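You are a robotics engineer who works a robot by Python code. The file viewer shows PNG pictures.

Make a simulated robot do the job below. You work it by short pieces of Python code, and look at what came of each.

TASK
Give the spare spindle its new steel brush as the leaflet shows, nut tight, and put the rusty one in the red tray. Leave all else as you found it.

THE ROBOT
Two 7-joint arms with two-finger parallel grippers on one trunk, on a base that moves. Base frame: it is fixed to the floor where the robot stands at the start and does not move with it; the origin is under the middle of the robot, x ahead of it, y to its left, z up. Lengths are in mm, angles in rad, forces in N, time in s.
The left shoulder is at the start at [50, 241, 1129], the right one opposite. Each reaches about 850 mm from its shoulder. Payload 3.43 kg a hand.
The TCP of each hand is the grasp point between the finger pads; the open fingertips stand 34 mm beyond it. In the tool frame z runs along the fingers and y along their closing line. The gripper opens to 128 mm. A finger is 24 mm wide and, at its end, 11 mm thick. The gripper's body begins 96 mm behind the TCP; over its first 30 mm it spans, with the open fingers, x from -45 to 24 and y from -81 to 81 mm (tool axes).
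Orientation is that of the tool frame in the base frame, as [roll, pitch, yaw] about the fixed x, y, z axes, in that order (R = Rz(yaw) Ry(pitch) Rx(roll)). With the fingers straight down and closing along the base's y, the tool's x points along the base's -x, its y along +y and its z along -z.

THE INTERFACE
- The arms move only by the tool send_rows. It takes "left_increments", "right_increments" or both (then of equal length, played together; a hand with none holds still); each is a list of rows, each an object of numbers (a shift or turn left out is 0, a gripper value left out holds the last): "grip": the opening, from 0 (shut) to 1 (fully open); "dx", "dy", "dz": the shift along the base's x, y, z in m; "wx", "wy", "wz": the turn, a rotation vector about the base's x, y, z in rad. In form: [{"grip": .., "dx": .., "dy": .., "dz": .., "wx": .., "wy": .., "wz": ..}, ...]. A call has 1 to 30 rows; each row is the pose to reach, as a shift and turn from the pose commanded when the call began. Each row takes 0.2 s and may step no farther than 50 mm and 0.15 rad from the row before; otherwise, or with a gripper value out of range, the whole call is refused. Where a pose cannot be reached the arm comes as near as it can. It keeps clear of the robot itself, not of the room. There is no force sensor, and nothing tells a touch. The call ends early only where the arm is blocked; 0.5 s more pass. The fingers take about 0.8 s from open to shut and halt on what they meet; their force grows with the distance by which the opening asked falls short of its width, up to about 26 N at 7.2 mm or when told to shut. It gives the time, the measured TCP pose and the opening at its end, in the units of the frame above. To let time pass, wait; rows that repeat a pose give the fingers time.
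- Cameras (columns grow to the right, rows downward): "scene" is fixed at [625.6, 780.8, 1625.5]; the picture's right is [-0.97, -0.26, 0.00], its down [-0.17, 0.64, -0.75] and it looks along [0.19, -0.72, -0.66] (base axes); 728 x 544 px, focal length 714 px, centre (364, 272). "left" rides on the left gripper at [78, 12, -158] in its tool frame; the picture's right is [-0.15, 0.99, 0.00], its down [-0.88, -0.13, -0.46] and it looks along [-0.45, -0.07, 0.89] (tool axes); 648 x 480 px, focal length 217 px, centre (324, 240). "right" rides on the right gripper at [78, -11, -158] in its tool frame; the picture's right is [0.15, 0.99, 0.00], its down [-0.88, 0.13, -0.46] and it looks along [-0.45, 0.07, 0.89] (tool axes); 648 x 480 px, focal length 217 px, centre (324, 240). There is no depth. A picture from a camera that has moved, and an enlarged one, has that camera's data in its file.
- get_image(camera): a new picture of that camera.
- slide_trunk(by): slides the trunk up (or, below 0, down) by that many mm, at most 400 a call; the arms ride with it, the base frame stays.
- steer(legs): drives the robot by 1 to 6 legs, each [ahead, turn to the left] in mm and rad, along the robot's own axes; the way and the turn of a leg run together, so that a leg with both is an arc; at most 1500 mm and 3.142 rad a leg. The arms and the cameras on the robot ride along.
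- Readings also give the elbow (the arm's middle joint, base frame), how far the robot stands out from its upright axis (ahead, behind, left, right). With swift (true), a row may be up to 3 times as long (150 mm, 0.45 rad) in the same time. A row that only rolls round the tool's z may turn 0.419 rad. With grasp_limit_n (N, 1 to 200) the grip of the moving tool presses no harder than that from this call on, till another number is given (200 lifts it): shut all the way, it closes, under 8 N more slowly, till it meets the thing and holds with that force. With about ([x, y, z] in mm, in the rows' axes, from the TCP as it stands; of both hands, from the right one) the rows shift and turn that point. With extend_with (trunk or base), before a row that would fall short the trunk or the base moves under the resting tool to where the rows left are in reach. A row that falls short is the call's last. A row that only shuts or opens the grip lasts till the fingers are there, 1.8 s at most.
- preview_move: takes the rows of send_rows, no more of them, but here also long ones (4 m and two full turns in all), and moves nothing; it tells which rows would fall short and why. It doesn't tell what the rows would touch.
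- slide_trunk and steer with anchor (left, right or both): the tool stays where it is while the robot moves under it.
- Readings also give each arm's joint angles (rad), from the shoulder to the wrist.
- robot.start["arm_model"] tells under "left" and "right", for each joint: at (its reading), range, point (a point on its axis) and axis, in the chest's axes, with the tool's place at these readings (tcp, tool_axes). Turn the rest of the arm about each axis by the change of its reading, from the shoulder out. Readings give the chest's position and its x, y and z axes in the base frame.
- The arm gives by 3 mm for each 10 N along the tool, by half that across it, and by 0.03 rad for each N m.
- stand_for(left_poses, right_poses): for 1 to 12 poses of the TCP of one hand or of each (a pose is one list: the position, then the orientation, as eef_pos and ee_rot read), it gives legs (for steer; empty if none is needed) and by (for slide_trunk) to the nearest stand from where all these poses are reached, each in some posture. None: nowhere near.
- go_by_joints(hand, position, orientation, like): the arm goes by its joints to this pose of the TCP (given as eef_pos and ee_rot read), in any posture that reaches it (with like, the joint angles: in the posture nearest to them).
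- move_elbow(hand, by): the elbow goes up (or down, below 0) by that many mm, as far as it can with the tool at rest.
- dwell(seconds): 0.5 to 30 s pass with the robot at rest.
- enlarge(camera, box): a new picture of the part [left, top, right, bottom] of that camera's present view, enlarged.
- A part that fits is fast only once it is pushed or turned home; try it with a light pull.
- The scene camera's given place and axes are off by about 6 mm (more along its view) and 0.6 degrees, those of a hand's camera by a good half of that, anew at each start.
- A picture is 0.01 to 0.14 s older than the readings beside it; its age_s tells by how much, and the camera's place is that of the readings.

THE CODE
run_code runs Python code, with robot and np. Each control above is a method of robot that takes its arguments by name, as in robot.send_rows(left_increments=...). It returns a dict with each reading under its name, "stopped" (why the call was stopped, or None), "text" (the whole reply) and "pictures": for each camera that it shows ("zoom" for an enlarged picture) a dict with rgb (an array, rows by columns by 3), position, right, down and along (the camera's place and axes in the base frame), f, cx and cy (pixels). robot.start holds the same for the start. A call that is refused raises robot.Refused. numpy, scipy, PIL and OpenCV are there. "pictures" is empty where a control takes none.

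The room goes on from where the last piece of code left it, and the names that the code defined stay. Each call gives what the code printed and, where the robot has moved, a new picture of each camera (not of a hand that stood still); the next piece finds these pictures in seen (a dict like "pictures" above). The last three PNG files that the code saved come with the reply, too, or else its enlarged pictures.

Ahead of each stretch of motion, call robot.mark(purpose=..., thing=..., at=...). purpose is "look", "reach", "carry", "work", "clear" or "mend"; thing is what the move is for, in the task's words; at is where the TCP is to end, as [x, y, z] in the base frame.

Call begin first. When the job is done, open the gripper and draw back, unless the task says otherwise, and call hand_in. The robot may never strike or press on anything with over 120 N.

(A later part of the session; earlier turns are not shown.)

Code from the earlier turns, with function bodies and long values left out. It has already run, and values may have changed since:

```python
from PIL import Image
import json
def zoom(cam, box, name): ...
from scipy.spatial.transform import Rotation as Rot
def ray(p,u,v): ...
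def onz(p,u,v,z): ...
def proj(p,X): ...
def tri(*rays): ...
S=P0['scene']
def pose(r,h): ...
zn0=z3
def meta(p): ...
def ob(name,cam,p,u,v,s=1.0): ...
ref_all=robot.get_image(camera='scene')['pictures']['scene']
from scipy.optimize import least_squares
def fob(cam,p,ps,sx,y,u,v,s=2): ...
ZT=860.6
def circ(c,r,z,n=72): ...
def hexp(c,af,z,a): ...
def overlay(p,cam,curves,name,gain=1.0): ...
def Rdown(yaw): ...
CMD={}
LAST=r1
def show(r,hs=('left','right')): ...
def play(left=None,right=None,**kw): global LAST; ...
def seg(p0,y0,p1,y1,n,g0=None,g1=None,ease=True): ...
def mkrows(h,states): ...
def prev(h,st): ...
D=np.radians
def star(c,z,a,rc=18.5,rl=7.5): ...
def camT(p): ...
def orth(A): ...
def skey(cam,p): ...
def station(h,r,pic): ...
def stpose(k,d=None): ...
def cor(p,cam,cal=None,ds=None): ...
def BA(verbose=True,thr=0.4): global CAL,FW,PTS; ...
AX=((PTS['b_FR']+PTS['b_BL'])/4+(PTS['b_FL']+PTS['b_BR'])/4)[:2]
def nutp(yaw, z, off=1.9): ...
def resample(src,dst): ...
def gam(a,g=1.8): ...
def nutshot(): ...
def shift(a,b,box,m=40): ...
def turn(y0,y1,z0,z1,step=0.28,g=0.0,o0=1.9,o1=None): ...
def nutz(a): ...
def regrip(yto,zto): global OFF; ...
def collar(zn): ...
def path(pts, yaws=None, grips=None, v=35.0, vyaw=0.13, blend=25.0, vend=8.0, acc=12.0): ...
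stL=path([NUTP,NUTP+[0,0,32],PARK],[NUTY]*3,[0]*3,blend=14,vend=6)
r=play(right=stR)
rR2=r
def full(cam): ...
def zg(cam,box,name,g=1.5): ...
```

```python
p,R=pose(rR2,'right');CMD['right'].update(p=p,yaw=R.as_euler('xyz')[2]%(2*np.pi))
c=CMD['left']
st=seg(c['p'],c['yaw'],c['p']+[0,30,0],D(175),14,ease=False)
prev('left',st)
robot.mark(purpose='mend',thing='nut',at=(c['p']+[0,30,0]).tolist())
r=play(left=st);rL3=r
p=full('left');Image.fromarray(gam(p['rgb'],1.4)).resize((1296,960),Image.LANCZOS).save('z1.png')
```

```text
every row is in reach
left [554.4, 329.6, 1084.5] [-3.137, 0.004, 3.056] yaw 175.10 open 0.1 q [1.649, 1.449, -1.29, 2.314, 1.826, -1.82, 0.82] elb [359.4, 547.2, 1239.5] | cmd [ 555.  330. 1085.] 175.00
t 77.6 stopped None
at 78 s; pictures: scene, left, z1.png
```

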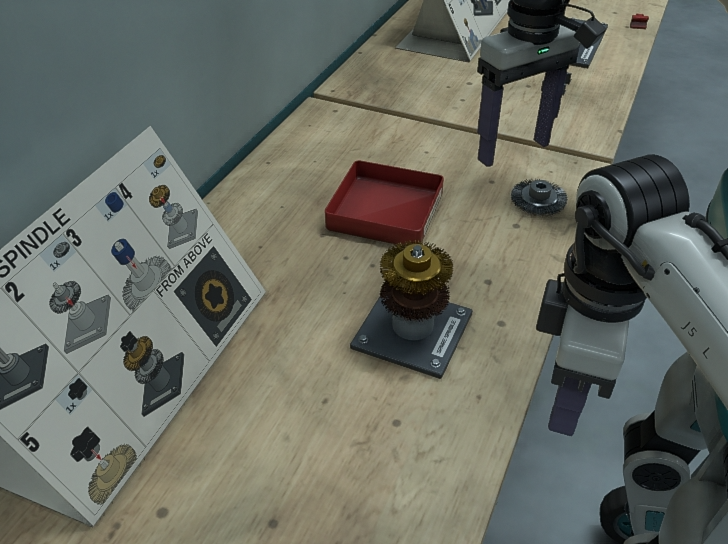

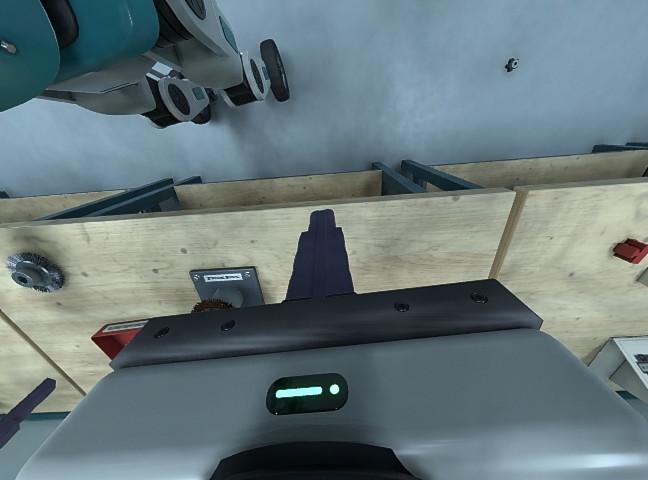

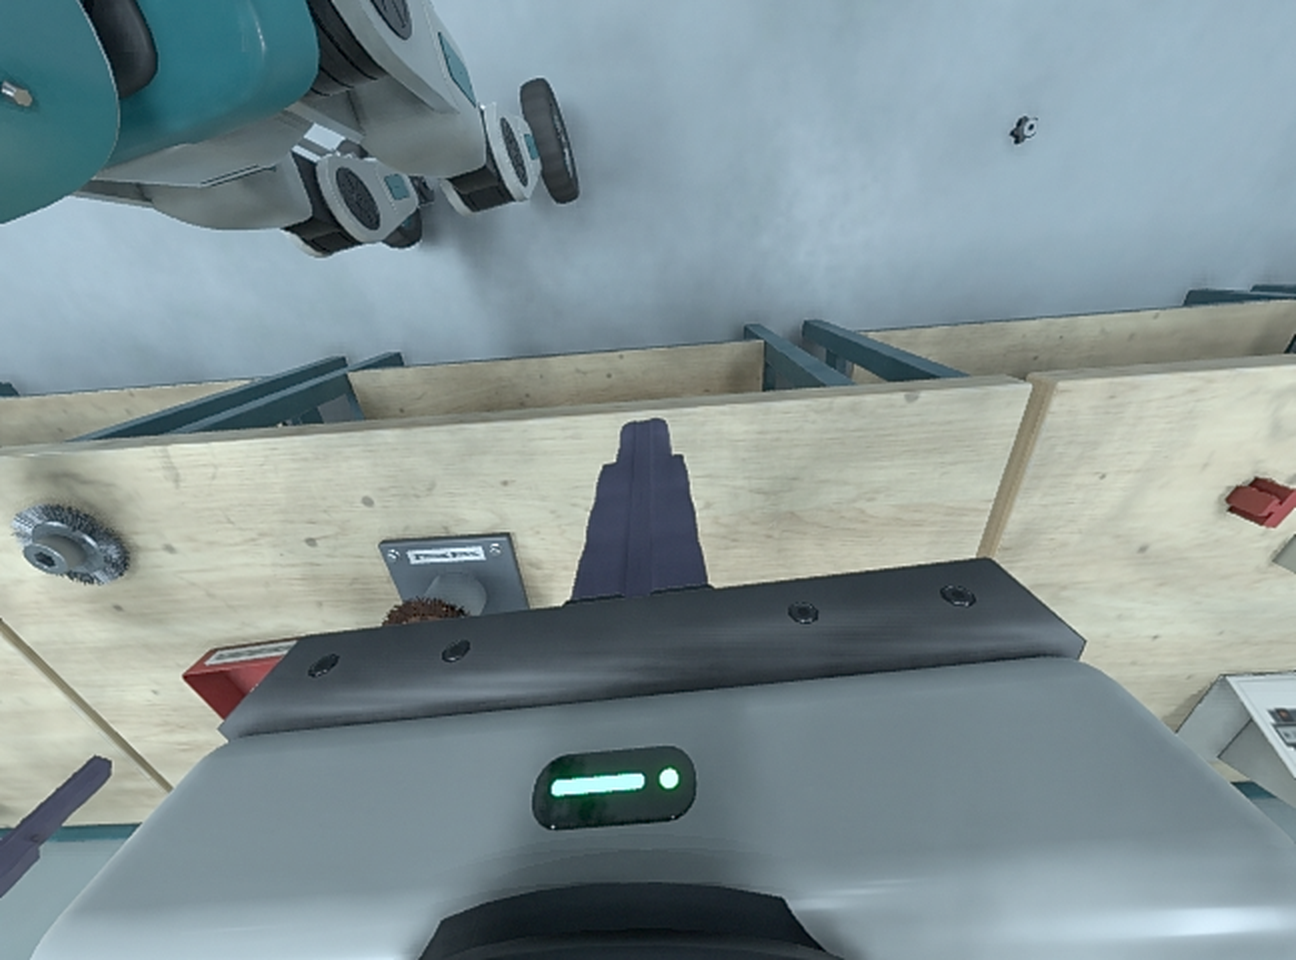

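```python
f1=zg('left',[482,42,542,88],'z1.png',1.3)
kL3=station('left',rL3,f1)
q=cor(f1,'left')
for z in (0,14,28): print(z,onz(q,324,240,z).round(0))
print(rL3['text'])
print(json.dumps(robot.start['arm_model']['left']))
```

```text
0 [ 428. 1237.    0.]
14 [ 428. 1227.   14.]
28 [ 429. 1217.   28.]
time_s: 77.6
left_eef_pos: [554.4, 329.6, 1084.5]
left_ee_rot: [-3.137, 0.004, 3.056]
left_opening: 0.1
left_joint angles: [1.649, 1.449, -1.29, 2.314, 1.826, -1.82, 0.82]
left_elbow: [359.4, 547.2, 1239.5]
right_eef_pos: [653.0, -114.7, 1106.2]
right_ee_rot: [-3.14, 0.001, 2.36]
right_opening: 90.2
right_joint angles: [-1.162, 2.562, 1.452, 1.88, -1.215, 1.573, -1.084]
right_elbow: [549.2, -393.4, 1334.1]
left joints allow a turn about the tool's z of: [3.84, -2.094]
trunk travel left (down, up): [-400.0, 1.0]
robot x, y, heading: [251.3, -1.7, -0.006]
stands out: [466.0, 280.0, 610.0, 454.0]
chest position: [251.6, -1.4, 1229.7]
chest axes: [[1.0, -0.0038, 0.0], [0.0038, 1.0, 0.0], [0.0, 0.0, 1.0]]
{"at": [1.7373, 0.13317, -1.37427, 1.44182, 1.71042, -1.80607, 1.34303], "range": [[-1.15192, 2.96706], [-0.40143, 2.56563], [-2.56563, 2.56563], [0.03491, 2.51327], [-2.86234, 2.86234], [-2.00713, 2.00713], [-3.00197, 3.00197]], "point": [[50.0, 176.8, 0.0], [50.0, 241.2, 0.0], [140.9, 253.5, 15.3], [354.9, 262.9, 55.2], [395.3, 177.1, 80.3], [440.4, -16.1, 128.0], [440.4, -16.1, 73.0]], "axis": [[0.0, -1.0, 0.0], [-0.1657, 0.0, 0.9862], [-0.9774, -0.1328, -0.1642], [0.1881, -0.1935, -0.9629], [-0.2211, 0.9469, -0.2335], [-0.9738, -0.2274, -0.0001], [-0.0001, 0.0003, 1.0]], "slides": [false, false, false, false, false, false, false], "tcp": [440.4, -16.1, -108.0], "tool_axes": [[-1.0, -0.0017, -0.0001], [-0.0017, 1.0, -0.0003], [0.0001, -0.0003, -1.0]]}
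at 78 s; pictures: z1.png
```

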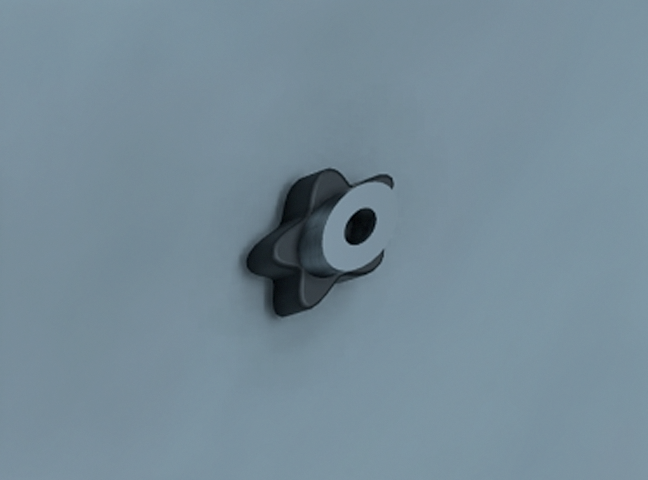

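```python
AM=robot.start['arm_model']
def fk(h,q,pts=False):
    m=AM[h];T=np.eye(4);P=[]
    for i in range(7):
        a=np.array(m['axis'][i]);a=a/np.linalg.norm(a);p=np.array(m['point'][i])
        P.append(T[:3,:3]@p+T[:3,3])
        Rm=Rot.from_rotvec(a*(q[i]-m['at'][i])).as_matrix();Ti=np.eye(4);Ti[:3,:3]=Rm;Ti[:3,3]=p-Rm@p;T=T@Ti
    p=T[:3,:3]@np.array(m['tcp'])+T[:3,3];R=T[:3,:3]@orth(np.array(m['tool_axes']).T)
    return (p,R,P) if pts else (p,R)
def ik(h,p,R,q0,wq=0.3):
    rg=np.array(AM[h]['range']);q0=np.clip(q0,rg[:,0]+1e-3,rg[:,1]-1e-3)
    def f(q):
        a,B=fk(h,q);return np.r_[a-p,300*Rot.from_matrix(B@R.T).as_rotvec(),wq*(q-q0)]
    s=least_squares(f,q0,bounds=(rg[:,0],rg[:,1]));return s.x,np.linalg.norm(s.fun[:6])
def tochest(p,R,base,zc=1229.):
    Rb=Rot.from_euler('z',base[2]).as_matrix();return Rb.T@(np.array(p,float)-[base[0],base[1],zc]),Rb.T@R
for h in('left','right'):
    p,R=fk(h,rL3[h+'_joint angles']);print(h,(np.array(rL3['chest axes']).T@p+rL3['chest position']).round(1),rL3[h+'_eef_pos'])
for yaw in (0,1.57,3.14):
    for h in('right','left'):
        print(h,yaw,robot.stand_for(**{h+'_poses':[[428,1228,51,3.1416,0,yaw],[428,1228,150,3.1416,0,yaw]]})['text'].replace('\n',' '))
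q=cor(ref_all,'scene')
TR=np.array([onz(cor(meta(S)|dict(f=714.5*728/150,cx=(364-310)*728/150,cy=(272-145+0.85)*728/150),'scene'),u,v,ZT+36) for u,v in [(66,330),(226,78),(652,153)]]);print('tray',TR.round(0),(TR[0]+TR[2])/2)
```

```text
left [ 554.9  328.8 1084.2] [554.4, 329.6, 1084.5]
right [ 654.3 -115.5 1106.3] [653.0, -114.7, 1106.2]
right 0 legs: None by: None
left 0 legs: None by: None
right 1.57 legs: None by: None
left 1.57 legs: None by: None
right 3.14 legs: None by: None
left 3.14 legs: None by: None
tray [[ 950. -128.  897.]
 [ 939. -295.  897.]
 [ 773. -287.  897.]] [ 861.43815456 -207.69470249  896.6       ]
at 78 s; pictures: scene
```

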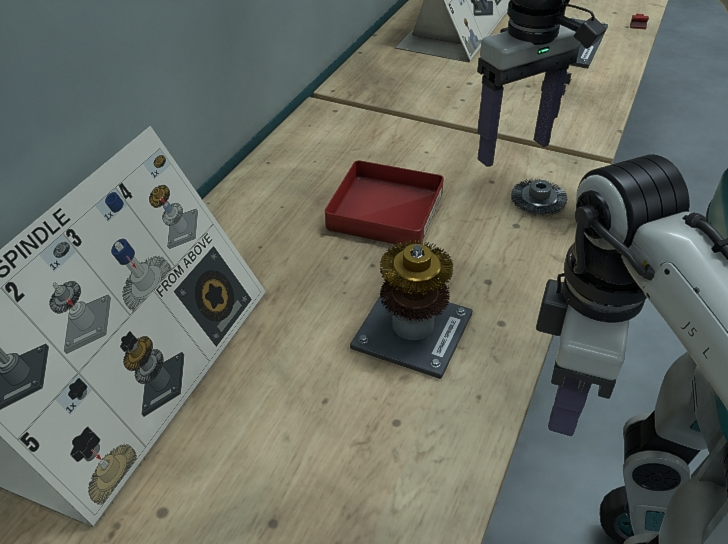

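```python
for h,y in(('right',-430),('left',430)):
    for z in (51,100,200,300,400):
        print(h,z,robot.stand_for(**{h+'_poses':[[320,y,z,3.1416,0,3.14]]})['text'].replace('\n',' '))
print(robot.stand_for(right_poses=[[428,1228,900,3.1416,0,3.14]])['text'])
for y in (-380,-430,-480):
    qq,e=ik('right',np.array([60,y,51-829.]),Rdown(np.pi).as_matrix(),np.array([0,0.4,0,0.6,0,0,0]));print(y,qq.round(2),round(e,1),np.round(fk('right',qq,True)[2][3]))
```

```text
right 51 legs: None by: None
right 100 legs: None by: None
right 200 legs: [[0.0, -1.571], [75.0, 0.0], [0.0, 1.571]] by: -300.0
right 300 legs: [] by: -300.0
right 400 legs: [] by: -200.0
left 51 legs: None by: None
left 100 legs: None by: None
left 200 legs: [[0.0, -1.571], [-75.0, 0.0], [0.0, 1.571]] by: -300.0
left 300 legs: [] by: -300.0
left 400 legs: [] by: -200.0
legs: [[0.0, -1.438], [-1135.0, 0.0], [0.0, 1.438]]
by: 0.0
-380 [-0.46  0.39 -0.23  0.96  0.55 -0.47 -0.11] 0.0 [ -59. -356. -267.]
-430 [-0.41  0.43 -0.16  0.83  0.8  -0.46 -0.41] 0.0 [ -45. -369. -267.]
-480 [-0.32  0.39  0.14  0.63  0.92 -0.53 -0.86] 0.0 [ -21. -362. -277.]
at 78 s; pictures: scene
```

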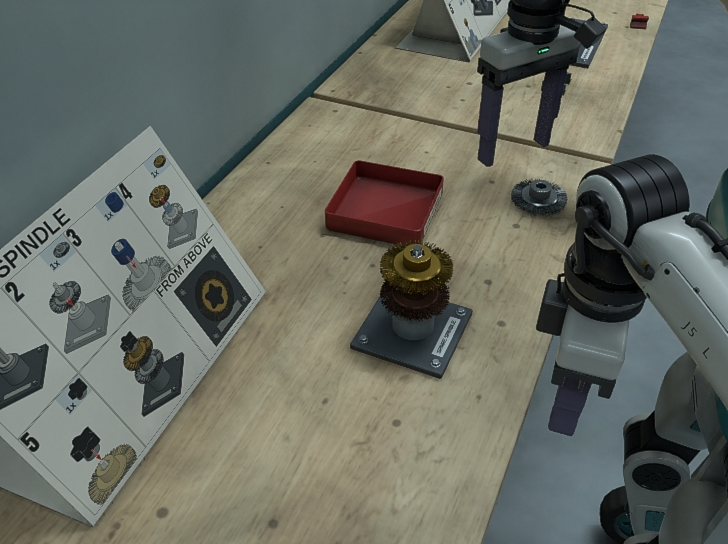

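```python
for h,s in(('right',-1),('left',1)):
    c=CMD[h]
    for yaw in (180,0,90 if s>0 else 270):
      for y in (380,430):
        print(h,yaw,y,end=': ')
        prev(h,[([560,s*420,1050],c['yaw'],None),([480,s*520,800],D(180),None),([380,s*470,600],D(yaw),None),([320,s*y,520],D(yaw),None),([320,s*y,445],D(yaw),None)])
```

```text
right 180 380: every row is in reach
right 180 430: every row is in reach
right 0 380: every row is in reach
right 0 430: every row is in reach
right 270 380: right hand would fall short: row 3, 4, 5 (row 3: joint 1, 7 at its end (1 is at the shoulder); short by 226.0 mm and 1.571 rad; another posture of the arm reaches the last pose; with extend_with the robot looks for a place from which the rows are in reach)
right 270 430: right hand would fall short: row 3, 4, 5 (row 3: joint 1, 7 at its end (1 is at the shoulder); short by 226.0 mm and 1.571 rad; another posture of the arm reaches the last pose; with extend_with the robot looks for a place from which the rows are in reach)
left 180 380: every row is in reach
left 180 430: every row is in reach
left 0 380: every row is in reach
left 0 430: every row is in reach
left 90 380: every row is in reach
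left 90 430: every row is in reach
at 78 s; pictures: scene
```

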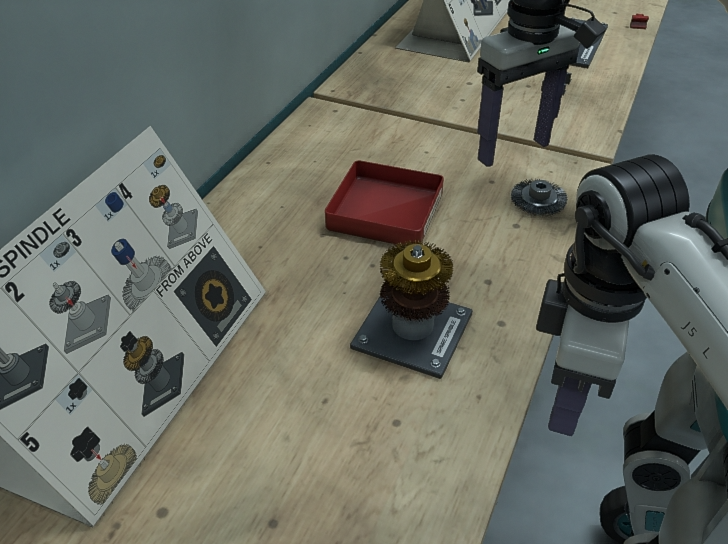

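```python
def drive(b,legs,n=1):
    x,y,h=b;tr=[]
    for d,t in legs:
        for i in range(n):
            dd,tt=d/n,t/n
            if abs(tt)<1e-9: x+=dd*np.cos(h);y+=dd*np.sin(h)
            else: x+=dd/tt*(np.sin(h+tt)-np.sin(h));y-=dd/tt*(np.cos(h+tt)-np.cos(h))
            h+=tt;tr.append((x,y,h))
    return np.array(tr) if n>1 else np.array([x,y,h])
def rel(b,p): c,s=np.cos(b[2]),np.sin(b[2]);d=np.array(p[:2])-b[:2];return np.array([c*d[0]+s*d[1],-s*d[0]+c*d[1]])
def absx(b,p): c,s=np.cos(b[2]),np.sin(b[2]);return np.array([b[0]+c*p[0]-s*p[1],b[1]+s*p[0]+c*p[1],*p[2:]])
def base(r): return np.array([r['chest position'][0],r['chest position'][1],np.arctan2(r['chest axes'][0][1],r['chest axes'][0][0])])
def sync(r):
    global LAST
    LAST=r
    for h in('left','right'):
        p,R=pose(r,h);CMD[h].update(p=p,yaw=R.as_euler('xyz')[2],R=R)
b0=np.array([251,-0.5,-0.004]);NF=np.array([428,1228.])
s=least_squares(lambda x: rel(drive(b0,[[-130,0.55],[0,x[0]],[x[1],0]]),NF)-[70,-410],[1.1,1100])
legs=[[-130,0.55],[0,float(s.x[0])],[float(s.x[1]),0]];print(legs,drive(b0,legs))
robot.mark(purpose='mend',thing='nut',at=[428,1228,51])
r=robot.steer(legs=legs);print(r['text']);sync(r);print(rel(base(r),NF))
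```

```text
[[-130, 0.55], [0, 1.1123840265228226], [1161.7199417940362, 0]] [  25.6949766  1122.40327585    1.65838403]
time_s: 87.8
left_eef_pos: [-342.9, 1402.9, 1083.8]
left_ee_rot: [-3.14, 0.0, -1.548]
left_opening: 0.1
left_joint angles: [1.651, 1.443, -1.286, 2.309, 1.831, -1.829, 0.822]
left_elbow: [-538.6, 1188.3, 1238.3]
right_eef_pos: [88.3, 1547.8, 1105.8]
right_ee_rot: [3.139, -0.003, -2.247]
right_opening: 90.2
right_joint angles: [-1.169, 2.557, 1.468, 1.883, -1.216, 1.581, -1.082]
right_elbow: [380.3, 1474.3, 1330.9]
trunk travel left (down, up): [-399.0, 2.0]
robot x, y, heading: [14.2, 1138.4, 1.673]
stands out: [466.0, 280.0, 610.0, 455.0]
chest position: [18.0, 1137.0, 1228.8]
chest axes: [[-0.1006, 0.9949, -0.0007], [-0.9949, -0.1006, 0.0001], [0.0, 0.0007, 1.0]]
[  49.29122176 -417.07478401]
at 88 s; pictures: scene, right, left
```

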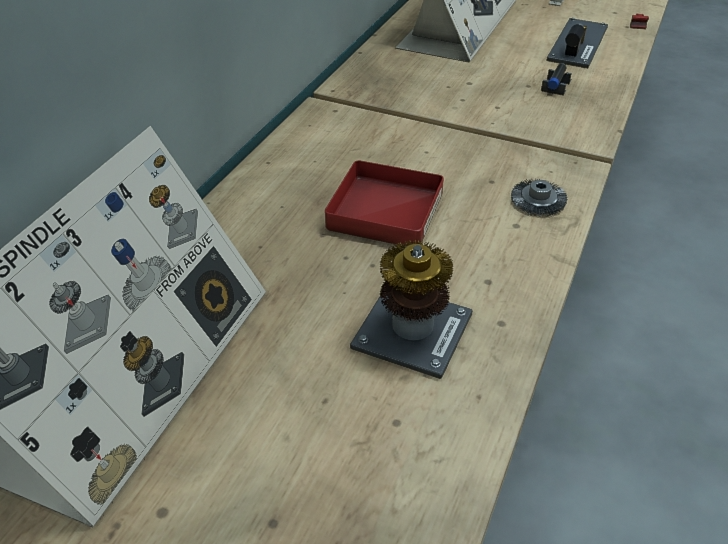

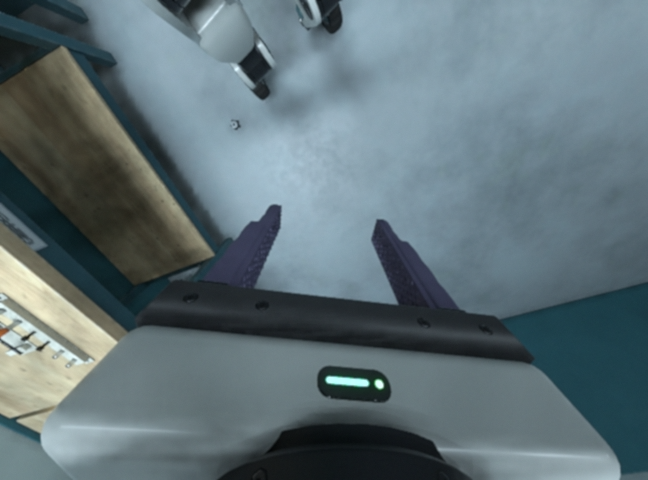

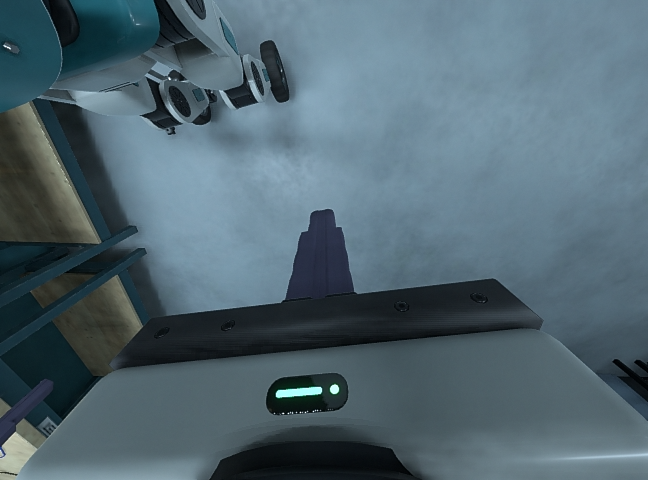

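```python
rF=r;bF=base(r)
f2=zg('right',[215,109,255,139],'z1.png',1.3);station('right',rF,f2)
q=cor(f2,'right');print(onz(q,324,240,14).round(0), rel(bF,onz(q,324,240,14)))
q=cor(f1,'left')
T=np.array([onz(q,u,v,16) for u,v in [(328,169),(391,177),(379,264),(305,308),(272,256)]]);m=T.mean(0)
print(m.round(1),np.linalg.norm(T-m,axis=1).round(1),(np.degrees(np.arctan2(*(T-m)[:,1::-1].T))%72).round(1), onz(q,360,226,28).round(1))
c=CMD['right'];print(np.degrees(c['yaw']),np.degrees(bF[2]))
```

```text
[ 424. 1225.   14.] [  46.60299653 -413.07504788]
[ 427.7 1229.7   16. ] [25.3 25.4 25.  25.3 25.2] [50.6 55.6 53.5 52.1 57. ] [ 427.3 1231.    28. ]
-128.74361656589596 95.77387753627862
at 88 s; pictures: z1.png
```

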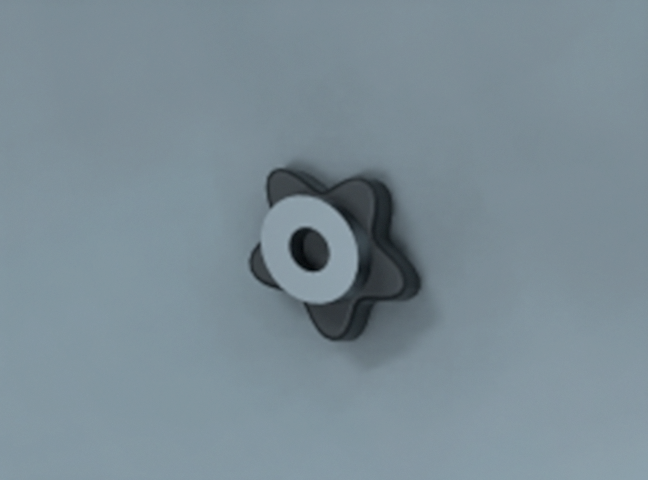

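```python
def ok(h,st):
    k=max(1,int(np.ceil(len(st)/30)));sub=st[::-1][::k][::-1]
    t=robot.preview_move(**{h+'_increments':mkrows(h,sub)})['text'];print(h,len(st),'rows:',t);return t.startswith('every row')
c=CMD['right'];YF=D(-126.2);NF=np.array([425.5,1227.])
st=path([c['p'],absx(bF,[330,-340,980]),absx(bF,[170,-430,720]),[*NF,535]],[c['yaw'],YF,YF,YF],[0.7,0.6,0.5,0.45],v=45,blend=120)
if ok('right',st):
    r=play(right=st);print(r['text'])
```

```text
right 21 rows: every row is in reach
right [426.5, 1225.7, 535.6] [3.141, -0.003, -2.199] yaw 234.01 open 57.8 q [-0.735, 0.677, -0.243, 1.421, -2.569, 0.572, -2.25] elb [456.6, 1077.2, 1031.7] | cmd [ 425.5 1227.   535. ] 233.80
t 93.0 stopped None
time_s: 93.0
left_eef_pos: [-342.3, 1402.8, 1084.0]
left_ee_rot: [-3.14, 0.001, -1.548]
left_opening: 0.1
left_joint angles: [1.653, 1.443, -1.285, 2.309, 1.833, -1.831, 0.822]
left_elbow: [-538.6, 1190.1, 1237.2]
right_eef_pos: [426.5, 1225.7, 535.6]
right_ee_rot: [3.141, -0.003, -2.199]
right_opening: 57.8
right_joint angles: [-0.735, 0.677, -0.243, 1.421, -2.569, 0.572, -2.25]
right_elbow: [456.6, 1077.2, 1031.7]
right joints allow a turn about the tool's z of: [2.618, -1.571]
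trunk travel left (down, up): [-399.0, 2.0]
robot x, y, heading: [14.3, 1138.1, 1.673]
stands out: [350.0, 280.0, 610.0, 498.0]
chest position: [17.5, 1136.2, 1226.5]
chest axes: [[-0.1006, 0.9949, 0.0], [-0.9949, -0.1006, 0.0], [0.0, 0.0, 1.0]]
at 93 s; pictures: scene, right
```

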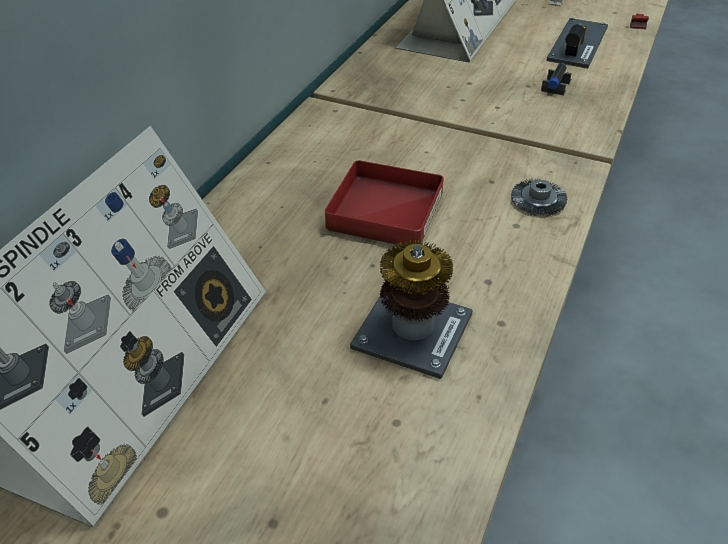

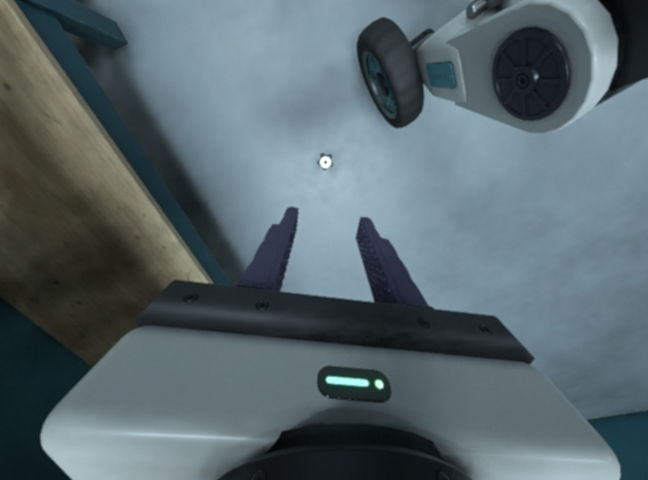

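```python
r=robot.slide_trunk(by=-398);print(r['text']);sync(r);rF2=r
f3=zg('right',[270,150,378,230],'z1.png',1.3);kF3=station('right',r,f3)
```

```text
time_s: 98.3
left_eef_pos: [-343.7, 1402.5, 686.5]
left_ee_rot: [-3.14, 0.001, -1.548]
left_opening: 0.1
left_joint angles: [1.66, 1.443, -1.292, 2.309, 1.833, -1.829, 0.822]
left_elbow: [-538.7, 1186.2, 840.7]
right_eef_pos: [428.0, 1224.6, 137.9]
right_ee_rot: [3.141, -0.003, -2.199]
right_opening: 57.8
right_joint angles: [-0.737, 0.672, -0.237, 1.421, -2.567, 0.574, -2.257]
right_elbow: [457.5, 1080.0, 633.2]
trunk travel left (down, up): [-1.0, 400.0]
robot x, y, heading: [14.3, 1138.1, 1.673]
stands out: [349.0, 280.0, 610.0, 497.0]
chest position: [17.6, 1135.7, 829.7]
chest axes: [[-0.1006, 0.9949, 0.0], [-0.9949, -0.1006, 0.0], [0.0, 0.0, 1.0]]
at 98 s; pictures: scene, right, left, z1.png
```

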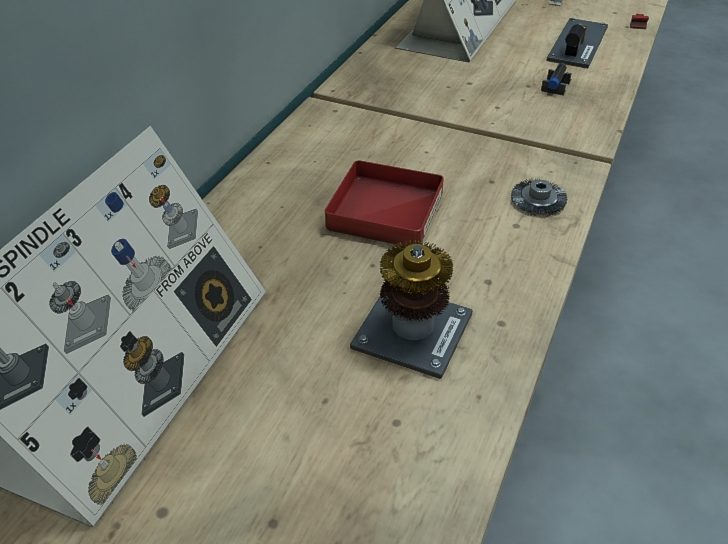

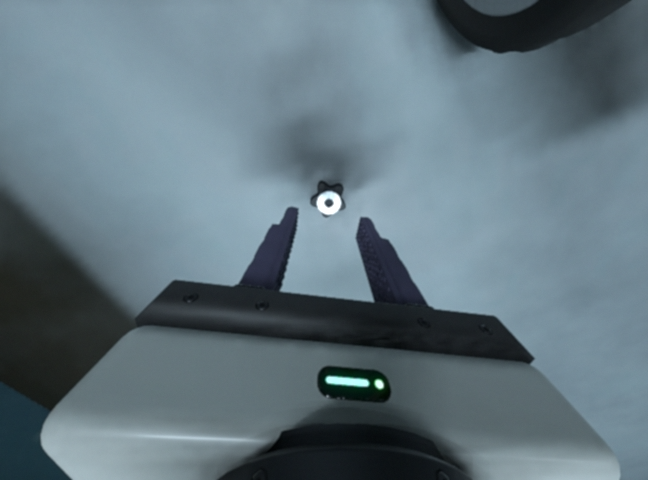

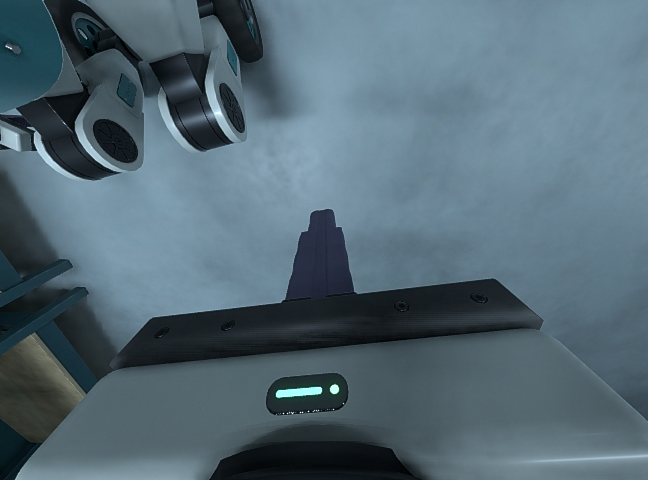

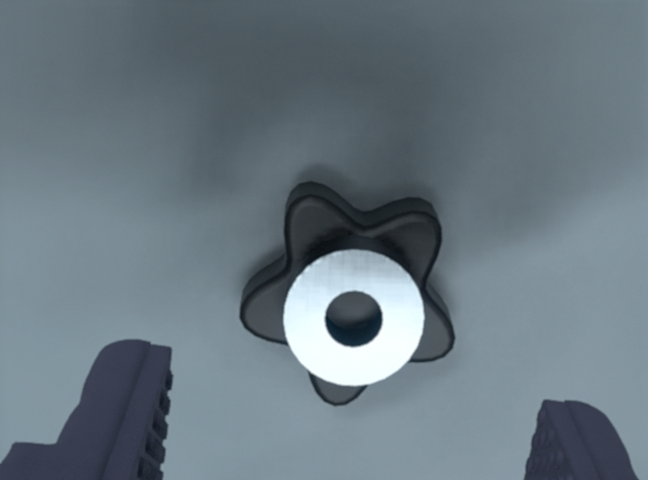

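```python
q=cor(f3,'right');print(stpose(kF3)[0])
for z in (26,28,30,32):
    C=onz(q,354,318,z);e=[onz(q,u,v,z) for u,v in[(284,318),(424,318),(354,250),(354,386)]];print(z,C.round(1),np.linalg.norm(e[0]-e[1]).round(1),np.linalg.norm(e[2]-e[3]).round(1))
for z in (14,16,18):
    T=np.array([onz(q,u,v,z) for u,v in [(301,195),(434,216),(451,349),(336,404),(241,321)]]);m=T.mean(0)
    print(z,m.round(1),np.linalg.norm(T-m,axis=1).round(1),(np.degrees(np.arctan2(*(T-m)[:,1::-1].T))%72).round(1))
C=onz(q,354,318,29)
overlay(f3,'right',star(C,16,D(53.8),19.5,6)+[circ(C,15,29),circ(C,15,16)]+star(C,1,D(53.8),19.5,6),'z1.png',1.5)
overlay(zn0,'scene',star(AX,1039.5,D(-98.6),19.5,6)+[circ(AX,15,1011),circ(AX,19,1011)]+star(AX,1023,D(-98.6),19.5,6),'z2.png',1.5)
```

```text
[ 427.88469834 1224.91584144  137.85999639]
26 [ 426.9 1229.1   26. ] 30.3 30.4
28 [ 426.6 1228.5   28. ] 30.1 30.2
30 [ 426.4 1227.9   30. ] 29.9 30.0
32 [ 426.2 1227.4   32. ] 29.7 29.8
14 [ 426.6 1228.5   14. ] [25.8 25.6 25.5 25.3 25.7] [52.7 55.1 53.2 54.2 55.7]
16 [ 426.4 1227.9   16. ] [25.6 25.4 25.3 25.1 25.5] [52.7 55.1 53.2 54.2 55.7]
18 [ 426.2 1227.4   18. ] [25.5 25.3 25.1 25.  25.4] [52.7 55.1 53.2 54.2 55.7]
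at 98 s; pictures: z1.png, z2.png
```

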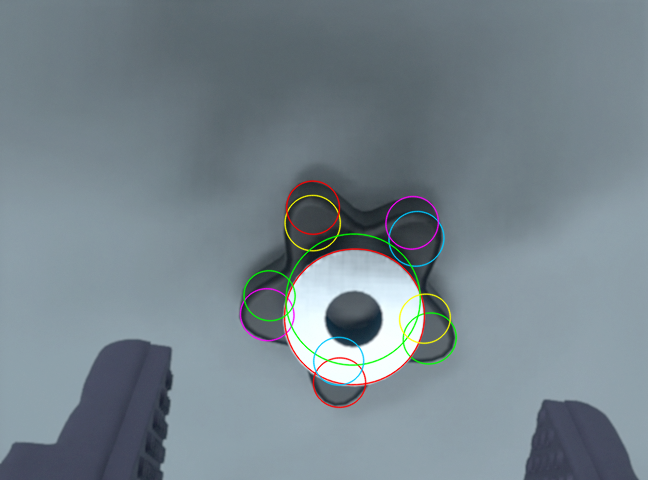

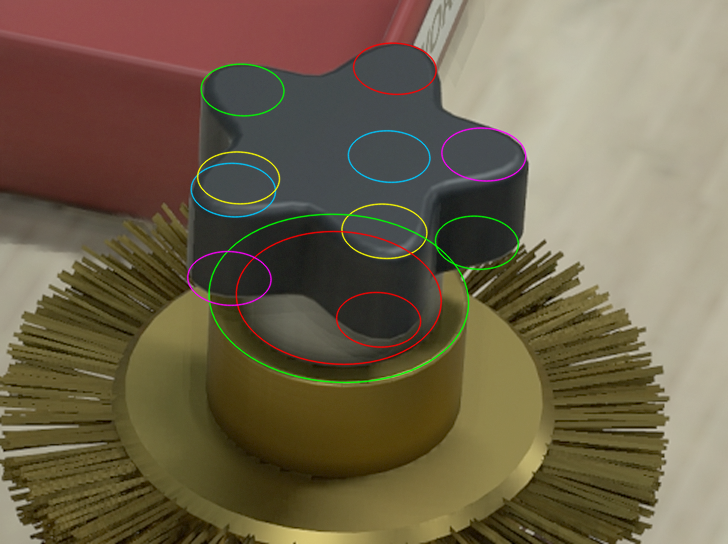

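```python
c=CMD['right'];tgt=np.array([426.5,1227.7,52.0])
st=path([c['p'],tgt+[0,0,35],tgt],[c['yaw'],D(-126),D(-126)],[0.45,0.42,0.40],v=25,vend=4,acc=6,blend=15)
if ok('right',st):
    r=play(right=st)
    f4=zg('right',[270,170,378,250],'z1.png',1.3);kF4=station('right',r,f4);print(stpose(kF4)[0])
    overlay(f4,'right',[circ([426.4,1227.9],15,30)]+star([426.4,1227.9],16,D(54),19.5,6),'z1.png',1.5)
```

```text
right 7 rows: every row is in reach
right [425.2, 1229.7, 51.6] [3.14, 0.0, -2.206] yaw 233.61 open 52.1 q [-0.398, 0.536, -0.464, 0.871, -2.354, 0.354, -2.506] elb [409.6, 1136.0, 572.9] | cmd [ 426.5 1227.7   52. ] 234.00
t 100.7 stopped None
[ 424.97649691 1229.37788313   51.18787851]
at 101 s; pictures: scene, right, z1.png
```

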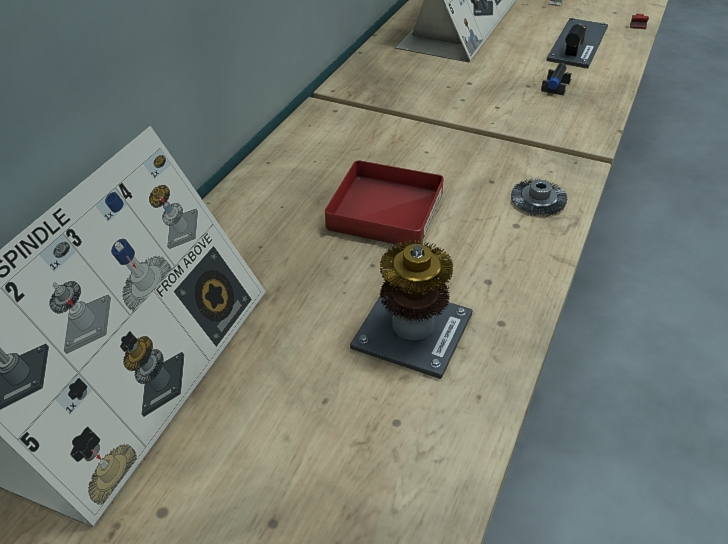

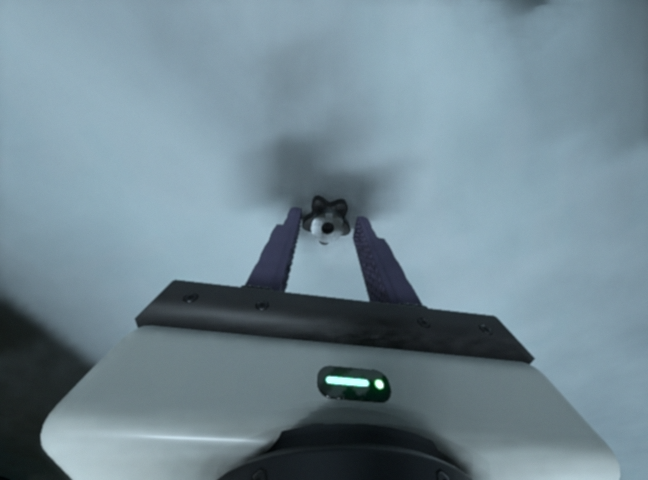

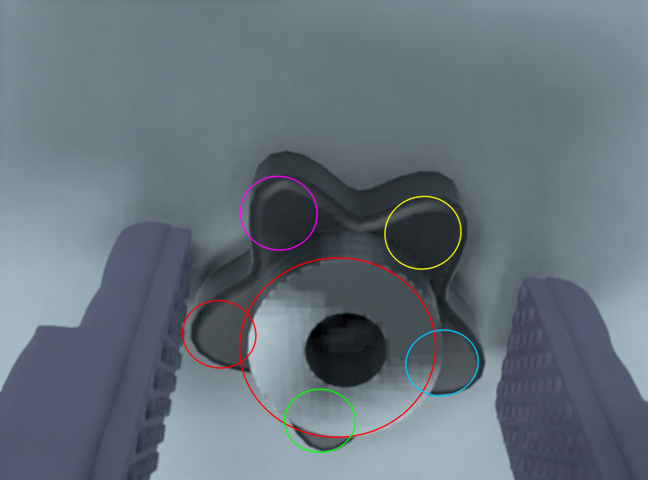

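```python
c=CMD['right']
r=play(right=[(c['p'],c['yaw'],0.0)],grasp_limit_n=15)
f5=zg('right',[270,170,378,250],'z1.png',1.3)
if 25<r['right_opening']<33:
    r=play(right=path([c['p'],c['p']+[0,0,70]],[c['yaw']]*2,[0,0],v=20,vend=4,acc=5))
    f6=zg('right',[270,170,378,250],'z2.png',1.3)
```

```text
right [425.5, 1229.7, 52.0] [3.14, 0.0, -2.206] yaw 233.61 open 36.1 q [-0.398, 0.536, -0.466, 0.871, -2.354, 0.356, -2.506] elb [409.6, 1136.0, 572.9] | cmd [ 426.5 1227.7   52. ] 234.00
t 101.8 stopped None
at 102 s; pictures: scene, right, z1.png
```

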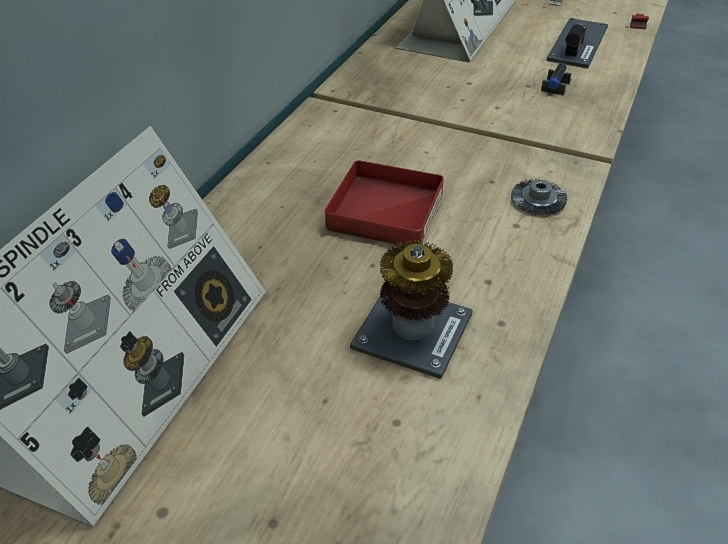

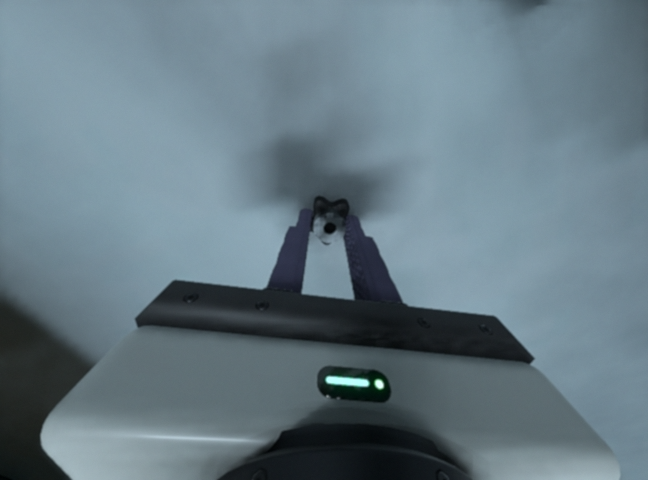

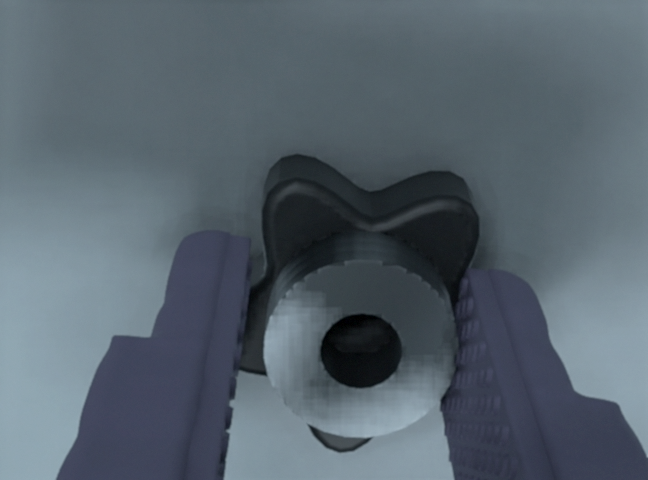

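```python
f5b=zg('right',[295,188,367,242],'z1.png',1.8)
r=robot.dwell(seconds=0.5);show(r,['right'])
f5c=zg('right',[295,195,367,249],'z2.png',1.8)
```

```text
right [425.7, 1229.8, 52.0] [3.141, -0.002, -2.206] yaw 233.61 open 29.1 q [-0.396, 0.538, -0.466, 0.871, -2.353, 0.358, -2.506] elb [409.6, 1136.0, 572.9] | cmd [ 426.5 1227.7   52. ] 234.00
t 102.5 stopped None
at 103 s; pictures: scene, z1.png, z2.png
```

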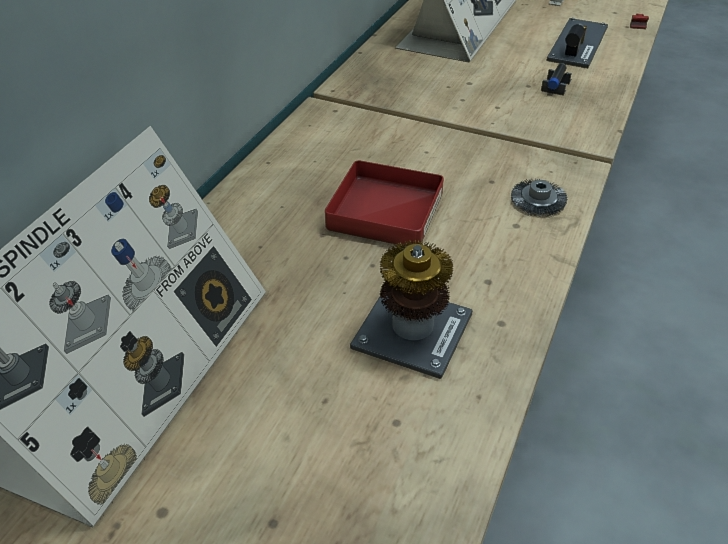

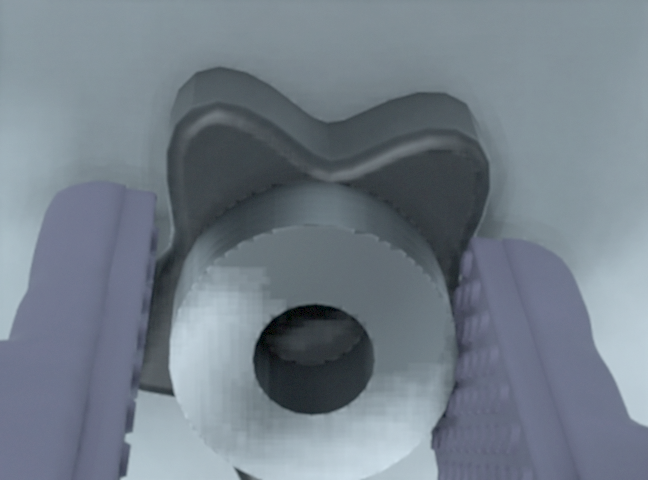

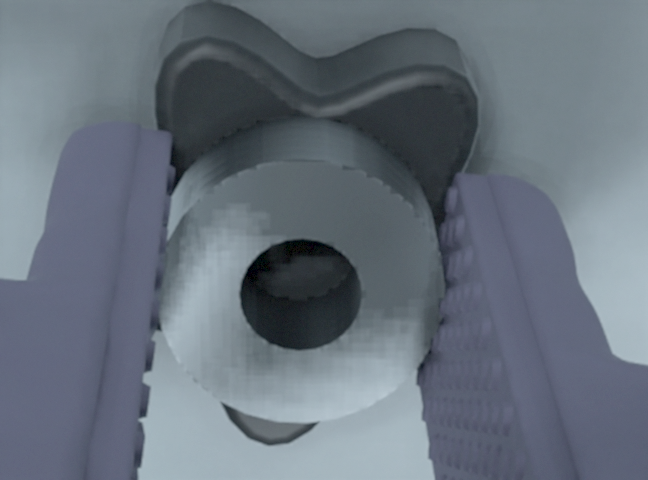

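```python
c=CMD['right']
r=play(right=path([c['p'],c['p']+[0,0,75]],[c['yaw']]*2,[0,0],v=20,vend=4,acc=5))
f6=zg('right',[295,195,367,249],'z2.png',1.8)
print(shift(f5c['rgb'],f6['rgb'],(220,220,380,370)))
```

```text
right [423.9, 1229.5, 128.2] [3.139, 0.002, -2.204] yaw 233.72 open 29.0 q [-0.689, 0.668, -0.283, 1.368, -2.576, 0.553, -2.234] elb [454.1, 1088.9, 628.7] | cmd [ 426.5 1227.7  127. ] 234.00
t 104.4 stopped None
(0, 0, 0.99)
at 104 s; pictures: scene, right, z2.png
```

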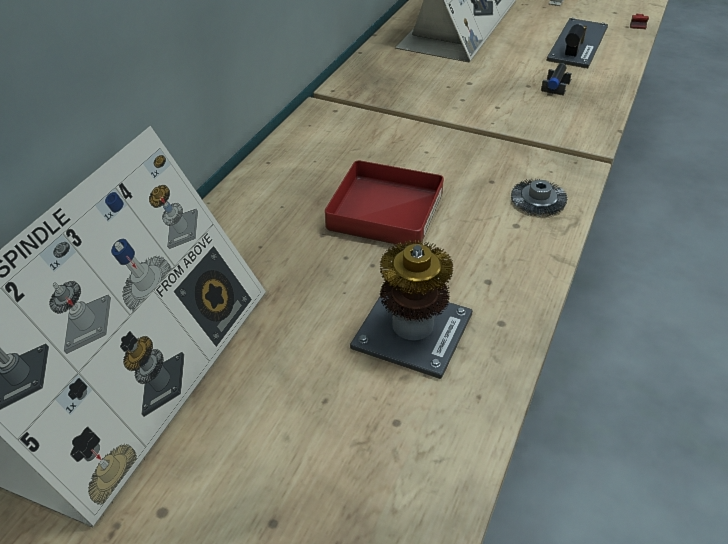

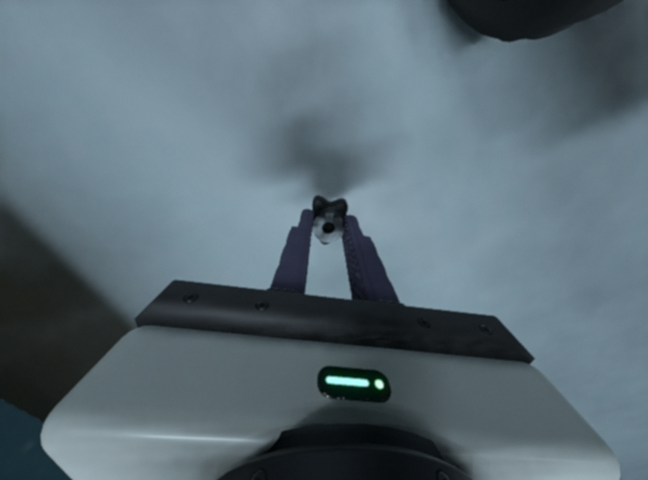

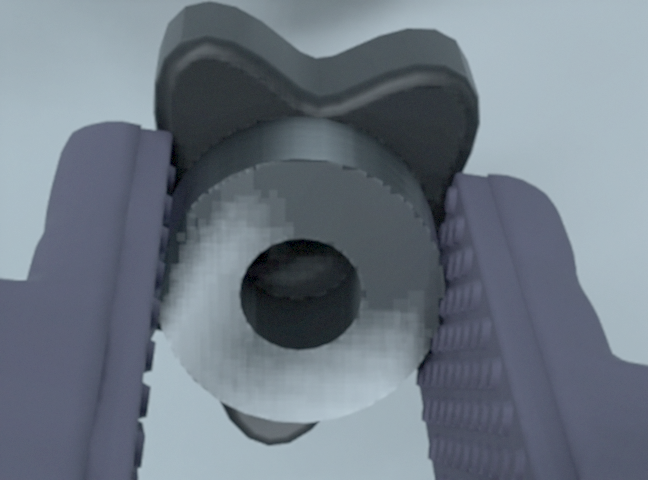

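```python
RG=np.array(AM['left']['range'])
def margin(q): return np.minimum(q-RG[:,0],RG[:,1]-q)
def Rz(a): return Rot.from_euler('z',a).as_matrix()
def Ry(a): return Rot.from_euler('y',a).as_matrix()
def Rx(a): return Rot.from_euler('x',a).as_matrix()
RD=Rdown(np.pi).as_matrix()
qL=np.array([1.65,0.5,-1.36,1.7,1.65,-1.8,0.8])
for b in ([235,-230,D(-20)],[225,-250,D(-9)],[250,-180,D(-20)]):
    print(b)
    for n,p in dict(sp_hi=[752,67,1095],sp_lo=[752,67,977],new=[602,-307,910],new_hi=[602,-307,1000],tray=[845,-195,915],tray_hi=[845,-195,1000],s1=[660,-130,910],s2=[640,200,910]).items():
        pp,R=tochest(p,Rdown(D(150)).as_matrix(),b);qq,e=ik('left',pp,R,qL);print('  ',n,pp.round(0),qq.round(2),round(e,1),'m',margin(qq).min().round(2))
```

```text
[235, -230, np.float64(-0.3490658503988659)]
   sp_hi [ 384.  456. -134.] [ 1.65  1.43 -1.33  1.8   1.66 -1.88  0.21] 0.0 m 0.13
   sp_lo [ 384.  456. -252.] [ 1.47  1.48 -1.51  1.86  1.55 -1.53  0.2 ] 0.0 m 0.48
   new [ 371.   53. -319.] [ 1.31  0.43 -1.56  1.93  1.31 -1.56  1.32] 0.0 m 0.44
   new_hi [ 371.   53. -229.] [ 1.49  0.42 -1.46  1.96  1.53 -1.67  1.36] 0.0 m 0.33
   tray [ 561.  242. -314.] [ 1.38  0.62 -1.51  1.26  1.44 -1.48  0.47] 0.0 m 0.53
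   tray_hi [ 561.  242. -229.] [ 1.52  0.63 -1.46  1.29  1.51 -1.64  0.48] 0.0 m 0.37
   s1 [ 365.  239. -319.] [ 1.3   1.04 -1.56  2.15  1.34 -1.46  0.94] 0.0 m 0.36
   s2 [ 234.  543. -319.] [ 1.43  1.97 -1.76  2.    1.49 -1.26 -0.13] 0.0 m 0.51
[225, -250, np.float64(-0.15707963267948966)]
   sp_hi [ 471.  396. -134.] [ 1.64  1.1  -1.35  1.57  1.6  -1.86  0.11] 0.0 m 0.15
   sp_lo [ 471.  396. -252.] [ 1.45  1.15 -1.46  1.63  1.52 -1.57  0.11] 0.0 m 0.44
   new [ 381.    3. -319.] [ 1.33  0.26 -1.58  1.77  1.33 -1.55  1.15] 0.0 m 0.46
   new_hi [ 381.    3. -229.] [ 1.5   0.26 -1.47  1.81  1.52 -1.66  1.18] 0.0 m 0.34
   tray [ 604.  151. -314.] [ 1.41  0.28 -1.53  0.9   1.45 -1.48  0.25] 0.0 m 0.53
   tray_hi [ 604.  151. -229.] [ 1.54  0.3  -1.48  0.95  1.5  -1.62  0.28] 0.0 m 0.39
   s1 [ 411.  187. -319.] [ 1.33  0.81 -1.55  1.96  1.36 -1.49  0.79] 0.0 m 0.52
   s2 [ 339.  509. -319.] [ 1.38  1.62 -1.66  1.83  1.51 -1.3  -0.15] 0.0 m 0.68
[250, -180, np.float64(-0.3490658503988659)]
   sp_hi [ 387.  404. -134.] [ 1.64  1.35 -1.32  1.9   1.69 -1.87  0.39] 0.0 m 0.14
   sp_lo [ 387.  404. -252.] [ 1.46  1.4  -1.5   1.95  1.54 -1.54  0.38] 0.0 m 0.47
   new [ 374.    1. -319.] [ 1.32  0.26 -1.57  1.79  1.32 -1.57  1.36] 0.0 m 0.44
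   new_hi [ 374.    1. -229.] [ 1.49  0.25 -1.47  1.83  1.52 -1.67  1.4 ] 0.0 m 0.34
   tray [ 564.  189. -314.] [ 1.39  0.5  -1.52  1.22  1.43 -1.48  0.55] 0.0 m 0.52
   tray_hi [ 564.  189. -229.] [ 1.52  0.51 -1.46  1.26  1.5  -1.64  0.56] 0.0 m 0.37
   s1 [ 368.  187. -319.] [ 1.3   0.87 -1.55  2.12  1.32 -1.5   1.08] 0.0 m 0.39
   s2 [ 237.  490. -319.] [ 1.4   1.95 -1.75  2.16  1.43 -1.26  0.06] 0.0 m 0.35
at 104 s; pictures: none, as the robot has not moved
```

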